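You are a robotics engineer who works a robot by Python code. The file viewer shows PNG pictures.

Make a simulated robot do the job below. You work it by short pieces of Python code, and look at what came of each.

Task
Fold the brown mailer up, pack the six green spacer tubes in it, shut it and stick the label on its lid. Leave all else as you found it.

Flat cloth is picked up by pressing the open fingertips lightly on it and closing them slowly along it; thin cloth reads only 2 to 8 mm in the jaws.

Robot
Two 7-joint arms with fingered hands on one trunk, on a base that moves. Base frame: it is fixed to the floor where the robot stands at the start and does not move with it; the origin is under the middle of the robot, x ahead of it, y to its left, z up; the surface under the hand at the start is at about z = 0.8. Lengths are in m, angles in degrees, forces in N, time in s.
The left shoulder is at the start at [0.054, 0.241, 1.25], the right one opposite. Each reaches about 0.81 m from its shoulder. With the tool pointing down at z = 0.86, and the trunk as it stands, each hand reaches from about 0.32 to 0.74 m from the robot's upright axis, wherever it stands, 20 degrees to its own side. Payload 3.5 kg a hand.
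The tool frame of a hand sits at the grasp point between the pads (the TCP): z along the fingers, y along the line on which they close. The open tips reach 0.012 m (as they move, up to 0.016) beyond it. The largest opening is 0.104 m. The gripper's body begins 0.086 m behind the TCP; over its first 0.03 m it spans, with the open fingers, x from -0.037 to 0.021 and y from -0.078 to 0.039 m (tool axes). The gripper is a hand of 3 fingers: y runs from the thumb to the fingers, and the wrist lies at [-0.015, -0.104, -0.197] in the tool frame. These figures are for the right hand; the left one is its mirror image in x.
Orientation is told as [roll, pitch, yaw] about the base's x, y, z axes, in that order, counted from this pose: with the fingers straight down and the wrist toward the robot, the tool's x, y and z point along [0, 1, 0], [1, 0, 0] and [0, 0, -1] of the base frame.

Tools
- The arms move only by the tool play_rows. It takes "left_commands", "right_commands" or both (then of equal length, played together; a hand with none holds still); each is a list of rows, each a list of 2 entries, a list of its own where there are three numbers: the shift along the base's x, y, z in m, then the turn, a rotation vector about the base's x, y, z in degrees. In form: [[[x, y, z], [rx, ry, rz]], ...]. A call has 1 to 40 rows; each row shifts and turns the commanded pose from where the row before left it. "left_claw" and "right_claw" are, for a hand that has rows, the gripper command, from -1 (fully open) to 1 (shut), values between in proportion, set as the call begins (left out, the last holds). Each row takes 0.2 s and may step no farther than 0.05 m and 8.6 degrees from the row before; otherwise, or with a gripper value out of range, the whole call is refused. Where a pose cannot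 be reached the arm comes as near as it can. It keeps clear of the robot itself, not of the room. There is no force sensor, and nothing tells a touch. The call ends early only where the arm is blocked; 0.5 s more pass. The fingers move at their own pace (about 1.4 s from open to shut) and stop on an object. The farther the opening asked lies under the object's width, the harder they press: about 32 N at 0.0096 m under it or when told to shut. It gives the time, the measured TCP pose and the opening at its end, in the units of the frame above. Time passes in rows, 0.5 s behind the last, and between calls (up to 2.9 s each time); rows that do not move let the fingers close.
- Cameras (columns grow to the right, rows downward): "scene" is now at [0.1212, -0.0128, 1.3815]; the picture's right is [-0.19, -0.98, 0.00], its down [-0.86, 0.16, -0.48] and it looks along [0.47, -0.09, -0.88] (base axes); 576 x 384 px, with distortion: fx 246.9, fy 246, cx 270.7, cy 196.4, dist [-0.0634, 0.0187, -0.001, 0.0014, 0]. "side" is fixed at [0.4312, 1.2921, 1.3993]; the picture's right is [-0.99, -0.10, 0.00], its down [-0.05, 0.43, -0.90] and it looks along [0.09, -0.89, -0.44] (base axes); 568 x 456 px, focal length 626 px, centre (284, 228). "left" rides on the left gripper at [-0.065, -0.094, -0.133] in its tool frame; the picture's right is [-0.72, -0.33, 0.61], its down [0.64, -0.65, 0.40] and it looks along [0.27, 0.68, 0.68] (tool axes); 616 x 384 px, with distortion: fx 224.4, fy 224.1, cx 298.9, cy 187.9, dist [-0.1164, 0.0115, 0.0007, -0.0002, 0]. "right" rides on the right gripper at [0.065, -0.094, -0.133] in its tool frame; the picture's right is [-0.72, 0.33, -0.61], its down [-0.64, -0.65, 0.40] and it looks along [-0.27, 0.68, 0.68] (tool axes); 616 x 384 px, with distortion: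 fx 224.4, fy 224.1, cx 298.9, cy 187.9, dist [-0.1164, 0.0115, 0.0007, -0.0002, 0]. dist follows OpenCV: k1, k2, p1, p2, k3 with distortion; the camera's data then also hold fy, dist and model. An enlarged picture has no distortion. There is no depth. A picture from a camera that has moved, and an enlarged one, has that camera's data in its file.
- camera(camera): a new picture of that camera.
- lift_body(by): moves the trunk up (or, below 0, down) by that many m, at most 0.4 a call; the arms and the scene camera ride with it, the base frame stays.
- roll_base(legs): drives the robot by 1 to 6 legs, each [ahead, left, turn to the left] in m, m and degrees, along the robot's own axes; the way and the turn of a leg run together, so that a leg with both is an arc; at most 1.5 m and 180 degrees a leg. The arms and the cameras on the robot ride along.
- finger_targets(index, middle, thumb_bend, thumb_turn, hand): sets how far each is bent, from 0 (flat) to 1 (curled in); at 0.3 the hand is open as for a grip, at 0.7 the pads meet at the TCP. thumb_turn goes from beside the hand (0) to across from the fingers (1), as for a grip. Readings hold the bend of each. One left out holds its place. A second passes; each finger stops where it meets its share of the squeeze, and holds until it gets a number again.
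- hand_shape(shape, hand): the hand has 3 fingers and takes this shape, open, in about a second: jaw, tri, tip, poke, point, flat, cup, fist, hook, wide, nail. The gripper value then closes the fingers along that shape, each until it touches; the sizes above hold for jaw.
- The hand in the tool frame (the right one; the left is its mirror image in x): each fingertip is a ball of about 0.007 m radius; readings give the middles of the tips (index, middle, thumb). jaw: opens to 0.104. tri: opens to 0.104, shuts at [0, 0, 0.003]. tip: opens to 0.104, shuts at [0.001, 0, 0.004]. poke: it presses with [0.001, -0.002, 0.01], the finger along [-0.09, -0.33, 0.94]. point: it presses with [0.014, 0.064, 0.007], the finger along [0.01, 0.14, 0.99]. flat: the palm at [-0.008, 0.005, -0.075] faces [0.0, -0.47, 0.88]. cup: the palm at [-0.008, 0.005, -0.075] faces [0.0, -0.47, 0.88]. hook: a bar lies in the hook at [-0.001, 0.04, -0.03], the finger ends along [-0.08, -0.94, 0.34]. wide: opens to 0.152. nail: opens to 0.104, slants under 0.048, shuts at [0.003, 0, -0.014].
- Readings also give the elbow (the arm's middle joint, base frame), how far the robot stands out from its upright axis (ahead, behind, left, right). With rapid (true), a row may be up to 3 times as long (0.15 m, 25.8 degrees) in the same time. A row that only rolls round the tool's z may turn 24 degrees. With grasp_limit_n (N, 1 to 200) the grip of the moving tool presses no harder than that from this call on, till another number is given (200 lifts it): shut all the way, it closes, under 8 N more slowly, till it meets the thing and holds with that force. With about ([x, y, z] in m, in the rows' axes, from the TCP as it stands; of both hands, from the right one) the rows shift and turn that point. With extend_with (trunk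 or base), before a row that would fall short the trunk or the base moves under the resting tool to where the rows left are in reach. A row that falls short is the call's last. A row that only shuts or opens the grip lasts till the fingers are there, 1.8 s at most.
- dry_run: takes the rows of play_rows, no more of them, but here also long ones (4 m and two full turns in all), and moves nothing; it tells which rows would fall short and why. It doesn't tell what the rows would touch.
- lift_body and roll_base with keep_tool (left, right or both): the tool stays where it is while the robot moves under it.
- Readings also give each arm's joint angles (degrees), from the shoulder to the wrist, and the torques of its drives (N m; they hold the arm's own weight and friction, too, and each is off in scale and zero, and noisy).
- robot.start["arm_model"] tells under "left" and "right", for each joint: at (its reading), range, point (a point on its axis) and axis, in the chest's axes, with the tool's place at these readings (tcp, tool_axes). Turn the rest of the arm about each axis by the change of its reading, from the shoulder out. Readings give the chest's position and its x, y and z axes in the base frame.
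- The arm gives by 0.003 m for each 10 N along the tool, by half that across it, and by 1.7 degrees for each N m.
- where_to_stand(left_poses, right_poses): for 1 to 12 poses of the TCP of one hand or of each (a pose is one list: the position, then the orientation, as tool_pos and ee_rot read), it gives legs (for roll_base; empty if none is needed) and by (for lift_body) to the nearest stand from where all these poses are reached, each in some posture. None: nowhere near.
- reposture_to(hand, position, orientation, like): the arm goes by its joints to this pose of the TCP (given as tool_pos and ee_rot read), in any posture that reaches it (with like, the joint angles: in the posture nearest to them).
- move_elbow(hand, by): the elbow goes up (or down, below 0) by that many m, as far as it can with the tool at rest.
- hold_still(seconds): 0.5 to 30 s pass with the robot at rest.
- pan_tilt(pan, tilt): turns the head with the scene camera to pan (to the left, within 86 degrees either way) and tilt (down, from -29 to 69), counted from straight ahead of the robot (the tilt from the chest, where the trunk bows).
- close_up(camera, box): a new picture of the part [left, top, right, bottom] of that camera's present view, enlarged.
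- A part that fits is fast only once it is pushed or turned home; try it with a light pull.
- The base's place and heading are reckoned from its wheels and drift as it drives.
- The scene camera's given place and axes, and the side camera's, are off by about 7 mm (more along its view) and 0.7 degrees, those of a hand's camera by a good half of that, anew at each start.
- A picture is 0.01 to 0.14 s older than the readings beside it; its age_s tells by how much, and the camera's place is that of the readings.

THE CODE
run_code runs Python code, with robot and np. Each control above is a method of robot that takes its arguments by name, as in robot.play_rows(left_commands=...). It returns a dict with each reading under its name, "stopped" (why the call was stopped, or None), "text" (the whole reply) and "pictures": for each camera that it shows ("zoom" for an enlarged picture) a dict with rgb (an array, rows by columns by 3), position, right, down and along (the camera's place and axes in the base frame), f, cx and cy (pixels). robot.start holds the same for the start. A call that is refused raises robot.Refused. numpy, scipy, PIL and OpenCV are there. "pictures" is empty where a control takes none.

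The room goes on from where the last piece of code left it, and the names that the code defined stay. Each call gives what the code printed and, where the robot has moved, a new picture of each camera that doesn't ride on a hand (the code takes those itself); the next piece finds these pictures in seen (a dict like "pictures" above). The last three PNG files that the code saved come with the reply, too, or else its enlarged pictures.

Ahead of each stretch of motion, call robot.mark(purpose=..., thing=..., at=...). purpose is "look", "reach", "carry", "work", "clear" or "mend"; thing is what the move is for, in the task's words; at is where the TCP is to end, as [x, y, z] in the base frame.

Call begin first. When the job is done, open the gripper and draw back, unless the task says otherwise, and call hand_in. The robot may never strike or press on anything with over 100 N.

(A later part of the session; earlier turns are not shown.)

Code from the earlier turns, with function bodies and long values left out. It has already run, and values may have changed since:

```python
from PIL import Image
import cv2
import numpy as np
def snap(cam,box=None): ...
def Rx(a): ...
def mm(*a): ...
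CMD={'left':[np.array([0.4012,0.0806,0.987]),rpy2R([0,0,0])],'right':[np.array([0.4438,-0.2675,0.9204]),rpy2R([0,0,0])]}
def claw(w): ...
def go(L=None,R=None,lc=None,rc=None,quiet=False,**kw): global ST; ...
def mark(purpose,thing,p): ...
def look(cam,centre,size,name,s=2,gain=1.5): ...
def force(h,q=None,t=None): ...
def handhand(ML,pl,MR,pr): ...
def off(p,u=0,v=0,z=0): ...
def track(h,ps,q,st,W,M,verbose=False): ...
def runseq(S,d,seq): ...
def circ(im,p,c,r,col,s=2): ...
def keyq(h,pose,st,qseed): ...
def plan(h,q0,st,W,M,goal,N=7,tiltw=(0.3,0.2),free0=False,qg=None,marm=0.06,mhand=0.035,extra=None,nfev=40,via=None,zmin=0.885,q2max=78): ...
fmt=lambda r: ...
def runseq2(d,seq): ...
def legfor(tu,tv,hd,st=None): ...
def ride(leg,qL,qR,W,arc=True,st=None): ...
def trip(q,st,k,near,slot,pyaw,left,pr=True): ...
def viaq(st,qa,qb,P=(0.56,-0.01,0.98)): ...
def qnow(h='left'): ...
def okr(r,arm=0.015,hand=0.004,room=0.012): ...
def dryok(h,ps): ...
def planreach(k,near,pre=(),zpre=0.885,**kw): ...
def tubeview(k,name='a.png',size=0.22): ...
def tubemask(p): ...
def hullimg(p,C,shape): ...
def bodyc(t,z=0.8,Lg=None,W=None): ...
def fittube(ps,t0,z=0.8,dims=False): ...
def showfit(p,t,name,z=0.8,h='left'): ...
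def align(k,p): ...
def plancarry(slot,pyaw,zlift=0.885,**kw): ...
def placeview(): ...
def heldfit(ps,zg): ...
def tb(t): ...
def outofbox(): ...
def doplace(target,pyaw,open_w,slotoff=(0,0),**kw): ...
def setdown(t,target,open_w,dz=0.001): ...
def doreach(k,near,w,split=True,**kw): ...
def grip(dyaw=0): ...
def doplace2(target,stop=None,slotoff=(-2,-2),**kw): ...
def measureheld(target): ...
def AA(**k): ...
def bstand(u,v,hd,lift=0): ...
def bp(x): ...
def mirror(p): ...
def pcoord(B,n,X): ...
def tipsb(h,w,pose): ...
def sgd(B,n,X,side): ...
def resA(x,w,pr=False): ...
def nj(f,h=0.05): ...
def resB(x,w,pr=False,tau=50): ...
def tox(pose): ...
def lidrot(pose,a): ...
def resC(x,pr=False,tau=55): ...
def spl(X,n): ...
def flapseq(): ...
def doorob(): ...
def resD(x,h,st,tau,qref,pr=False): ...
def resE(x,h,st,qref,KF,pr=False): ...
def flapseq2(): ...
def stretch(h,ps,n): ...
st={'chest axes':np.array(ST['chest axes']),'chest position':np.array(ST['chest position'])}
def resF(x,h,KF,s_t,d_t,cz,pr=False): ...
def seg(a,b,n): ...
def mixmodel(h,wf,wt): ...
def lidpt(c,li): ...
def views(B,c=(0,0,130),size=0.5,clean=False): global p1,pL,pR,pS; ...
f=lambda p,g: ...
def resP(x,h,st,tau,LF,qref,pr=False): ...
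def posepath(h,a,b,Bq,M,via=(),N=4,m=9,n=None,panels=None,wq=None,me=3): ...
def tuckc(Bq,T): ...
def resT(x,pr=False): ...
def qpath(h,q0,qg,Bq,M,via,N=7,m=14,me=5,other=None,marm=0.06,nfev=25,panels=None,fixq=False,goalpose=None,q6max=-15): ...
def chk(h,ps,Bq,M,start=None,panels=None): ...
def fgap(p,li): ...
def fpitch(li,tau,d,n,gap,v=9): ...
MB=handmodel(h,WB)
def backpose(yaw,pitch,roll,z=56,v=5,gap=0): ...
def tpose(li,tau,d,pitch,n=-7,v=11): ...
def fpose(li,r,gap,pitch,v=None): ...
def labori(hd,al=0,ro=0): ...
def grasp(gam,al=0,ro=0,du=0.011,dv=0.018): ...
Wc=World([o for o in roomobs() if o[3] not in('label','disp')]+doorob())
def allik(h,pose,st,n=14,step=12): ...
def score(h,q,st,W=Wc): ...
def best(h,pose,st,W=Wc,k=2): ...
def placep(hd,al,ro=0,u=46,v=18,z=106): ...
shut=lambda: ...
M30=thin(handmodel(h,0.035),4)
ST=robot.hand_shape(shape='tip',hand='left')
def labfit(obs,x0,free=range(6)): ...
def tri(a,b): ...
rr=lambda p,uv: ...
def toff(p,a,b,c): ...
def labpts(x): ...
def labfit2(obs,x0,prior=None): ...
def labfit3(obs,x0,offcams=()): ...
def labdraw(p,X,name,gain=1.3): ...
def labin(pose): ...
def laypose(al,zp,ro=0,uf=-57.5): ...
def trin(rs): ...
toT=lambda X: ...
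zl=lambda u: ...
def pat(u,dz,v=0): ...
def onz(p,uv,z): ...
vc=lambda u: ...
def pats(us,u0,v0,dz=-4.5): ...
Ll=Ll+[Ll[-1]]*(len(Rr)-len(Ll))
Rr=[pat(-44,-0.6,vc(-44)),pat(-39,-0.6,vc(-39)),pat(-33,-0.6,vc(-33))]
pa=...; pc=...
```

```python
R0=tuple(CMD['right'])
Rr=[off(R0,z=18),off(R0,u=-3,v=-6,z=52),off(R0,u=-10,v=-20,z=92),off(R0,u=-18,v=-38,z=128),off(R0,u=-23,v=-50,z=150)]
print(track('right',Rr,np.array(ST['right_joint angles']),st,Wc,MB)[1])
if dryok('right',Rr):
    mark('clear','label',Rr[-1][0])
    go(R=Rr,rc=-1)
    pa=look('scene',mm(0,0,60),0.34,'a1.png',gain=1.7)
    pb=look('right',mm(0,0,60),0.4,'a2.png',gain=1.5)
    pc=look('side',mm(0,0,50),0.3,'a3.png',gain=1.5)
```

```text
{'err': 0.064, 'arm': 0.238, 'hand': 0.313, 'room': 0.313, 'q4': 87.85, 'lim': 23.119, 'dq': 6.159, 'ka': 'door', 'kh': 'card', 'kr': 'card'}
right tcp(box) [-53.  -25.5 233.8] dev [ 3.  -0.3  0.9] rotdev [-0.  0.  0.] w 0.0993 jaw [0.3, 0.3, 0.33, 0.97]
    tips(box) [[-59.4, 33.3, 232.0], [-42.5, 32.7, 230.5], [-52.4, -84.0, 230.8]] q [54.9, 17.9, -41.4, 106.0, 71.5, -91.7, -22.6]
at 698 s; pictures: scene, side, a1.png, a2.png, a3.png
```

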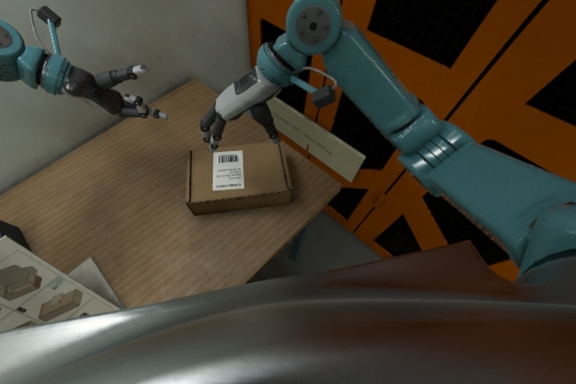

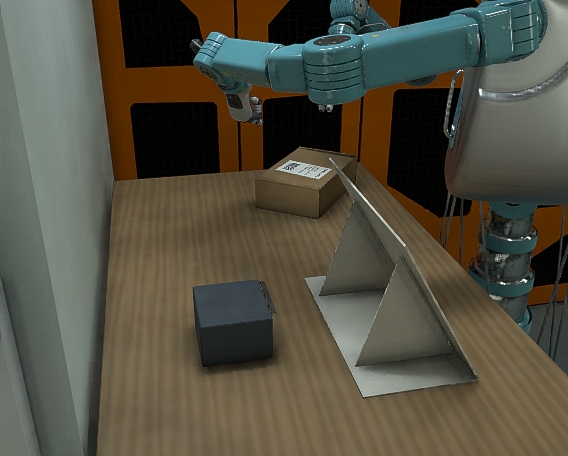

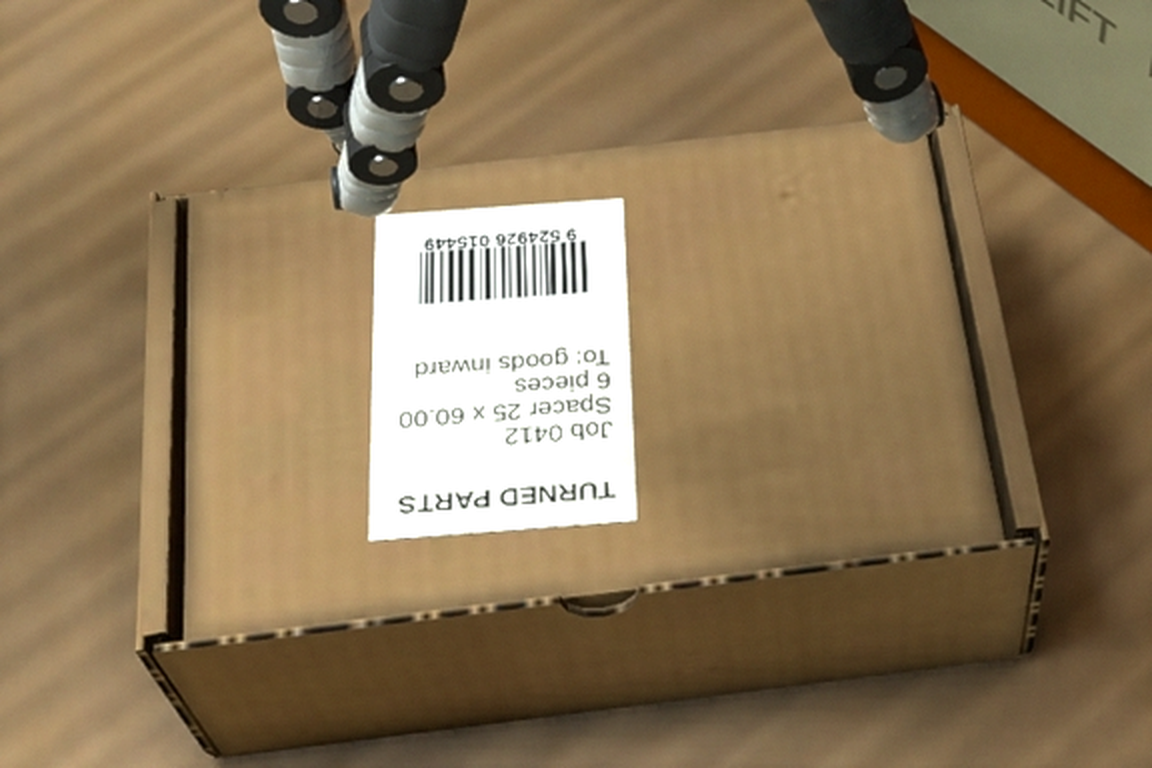

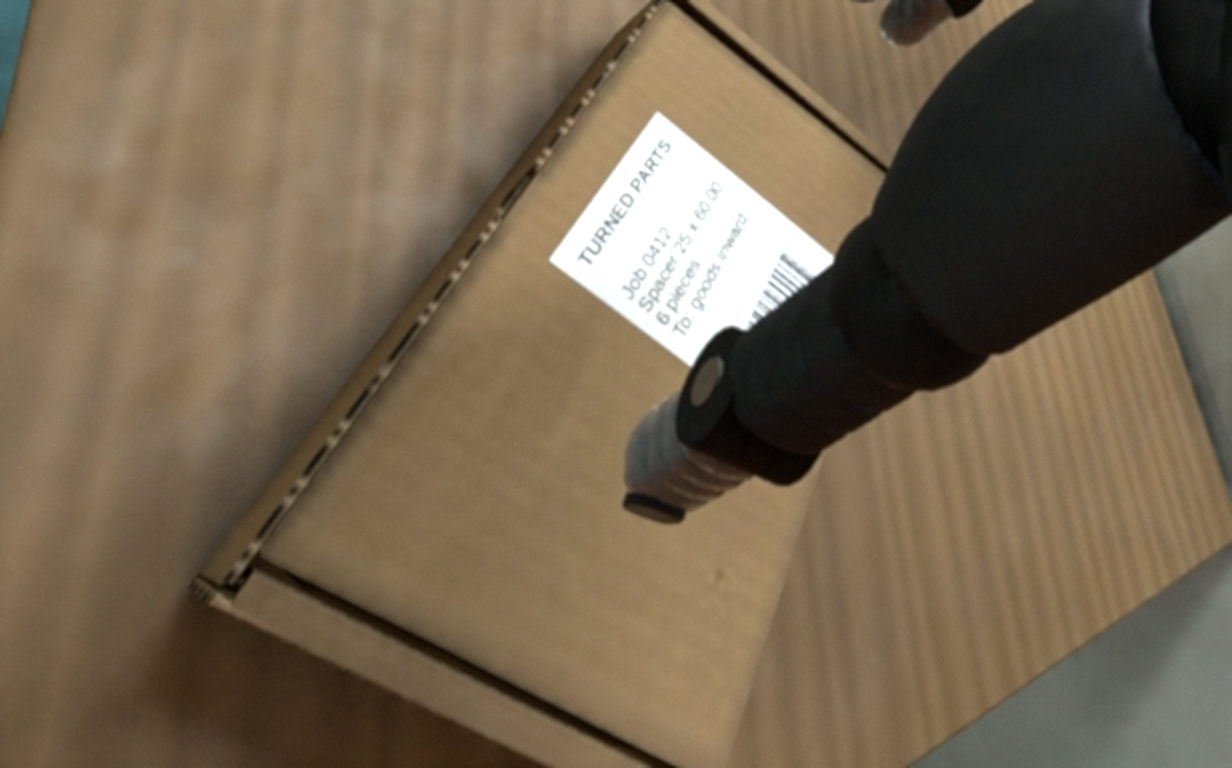

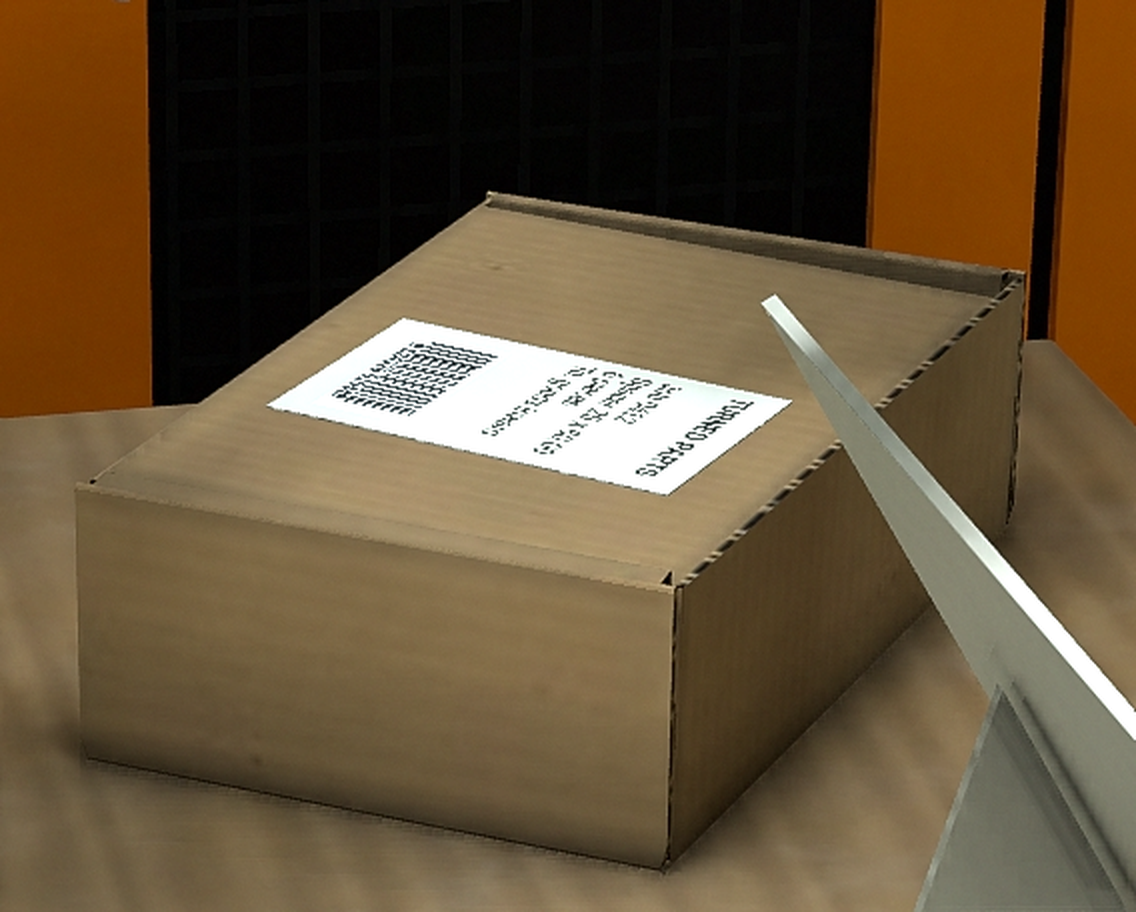

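```python
s0=robot.start['pictures']['side']['rgb']; s1=robot.camera(camera='side')['pictures']['side']['rgb']
im=np.hstack([s0,s1,(0.5*s0+0.5*s1)]).astype(float)
Image.fromarray(np.clip(im*1.4,0,255).astype(np.uint8)).save('a1.png')
pa=snap('scene'); Image.fromarray(cv2.resize(np.clip(pa['rgb']*1.7,0,255).astype(np.uint8),None,fx=2,fy=2,interpolation=cv2.INTER_CUBIC)).save('a2.png')
```

```text
at 702 s; pictures: a1.png, a2.png
```

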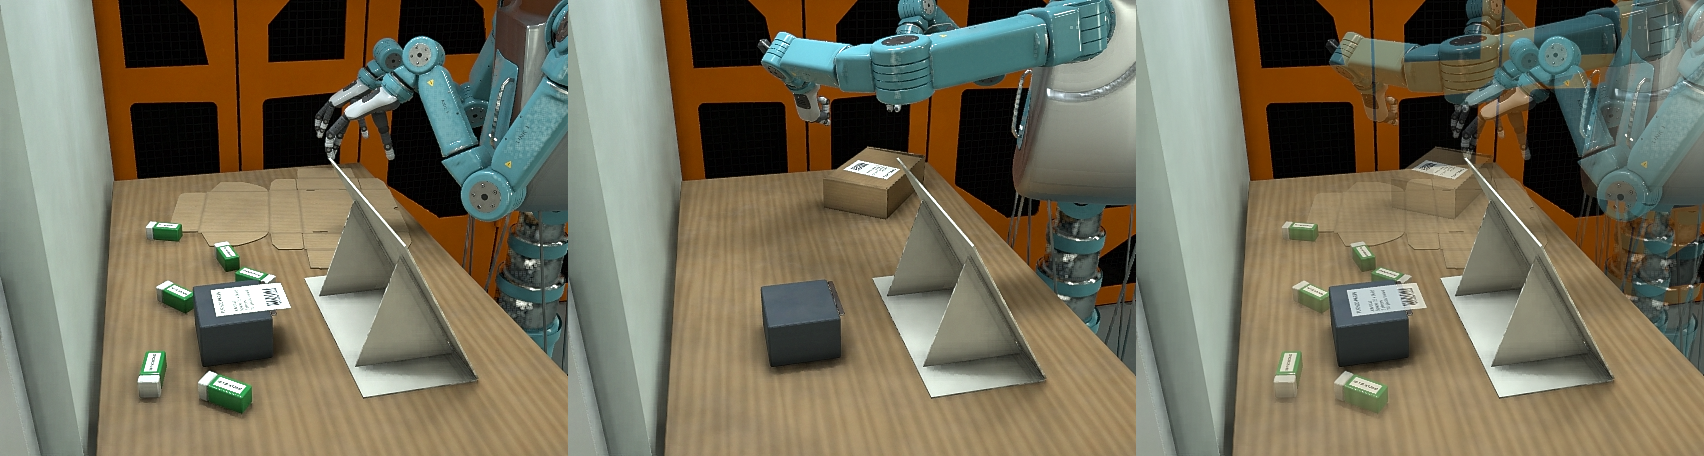

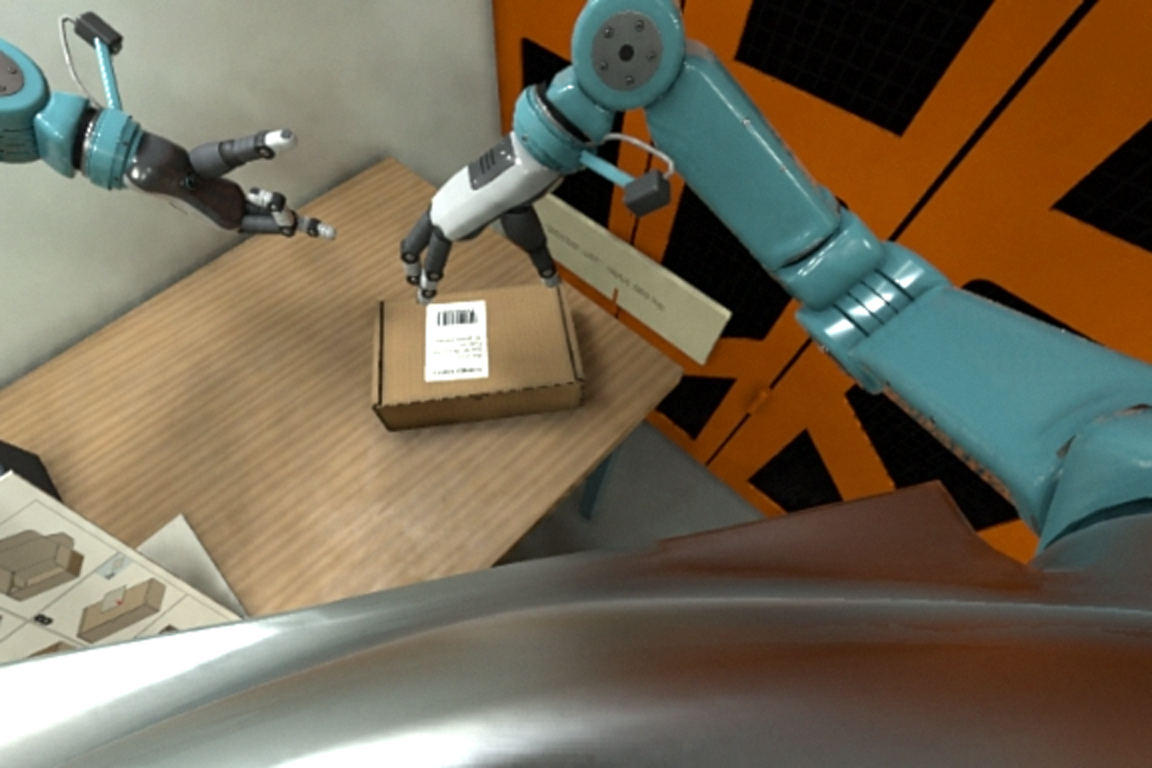

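Request:
hand_in()

```text
Handed in.
```

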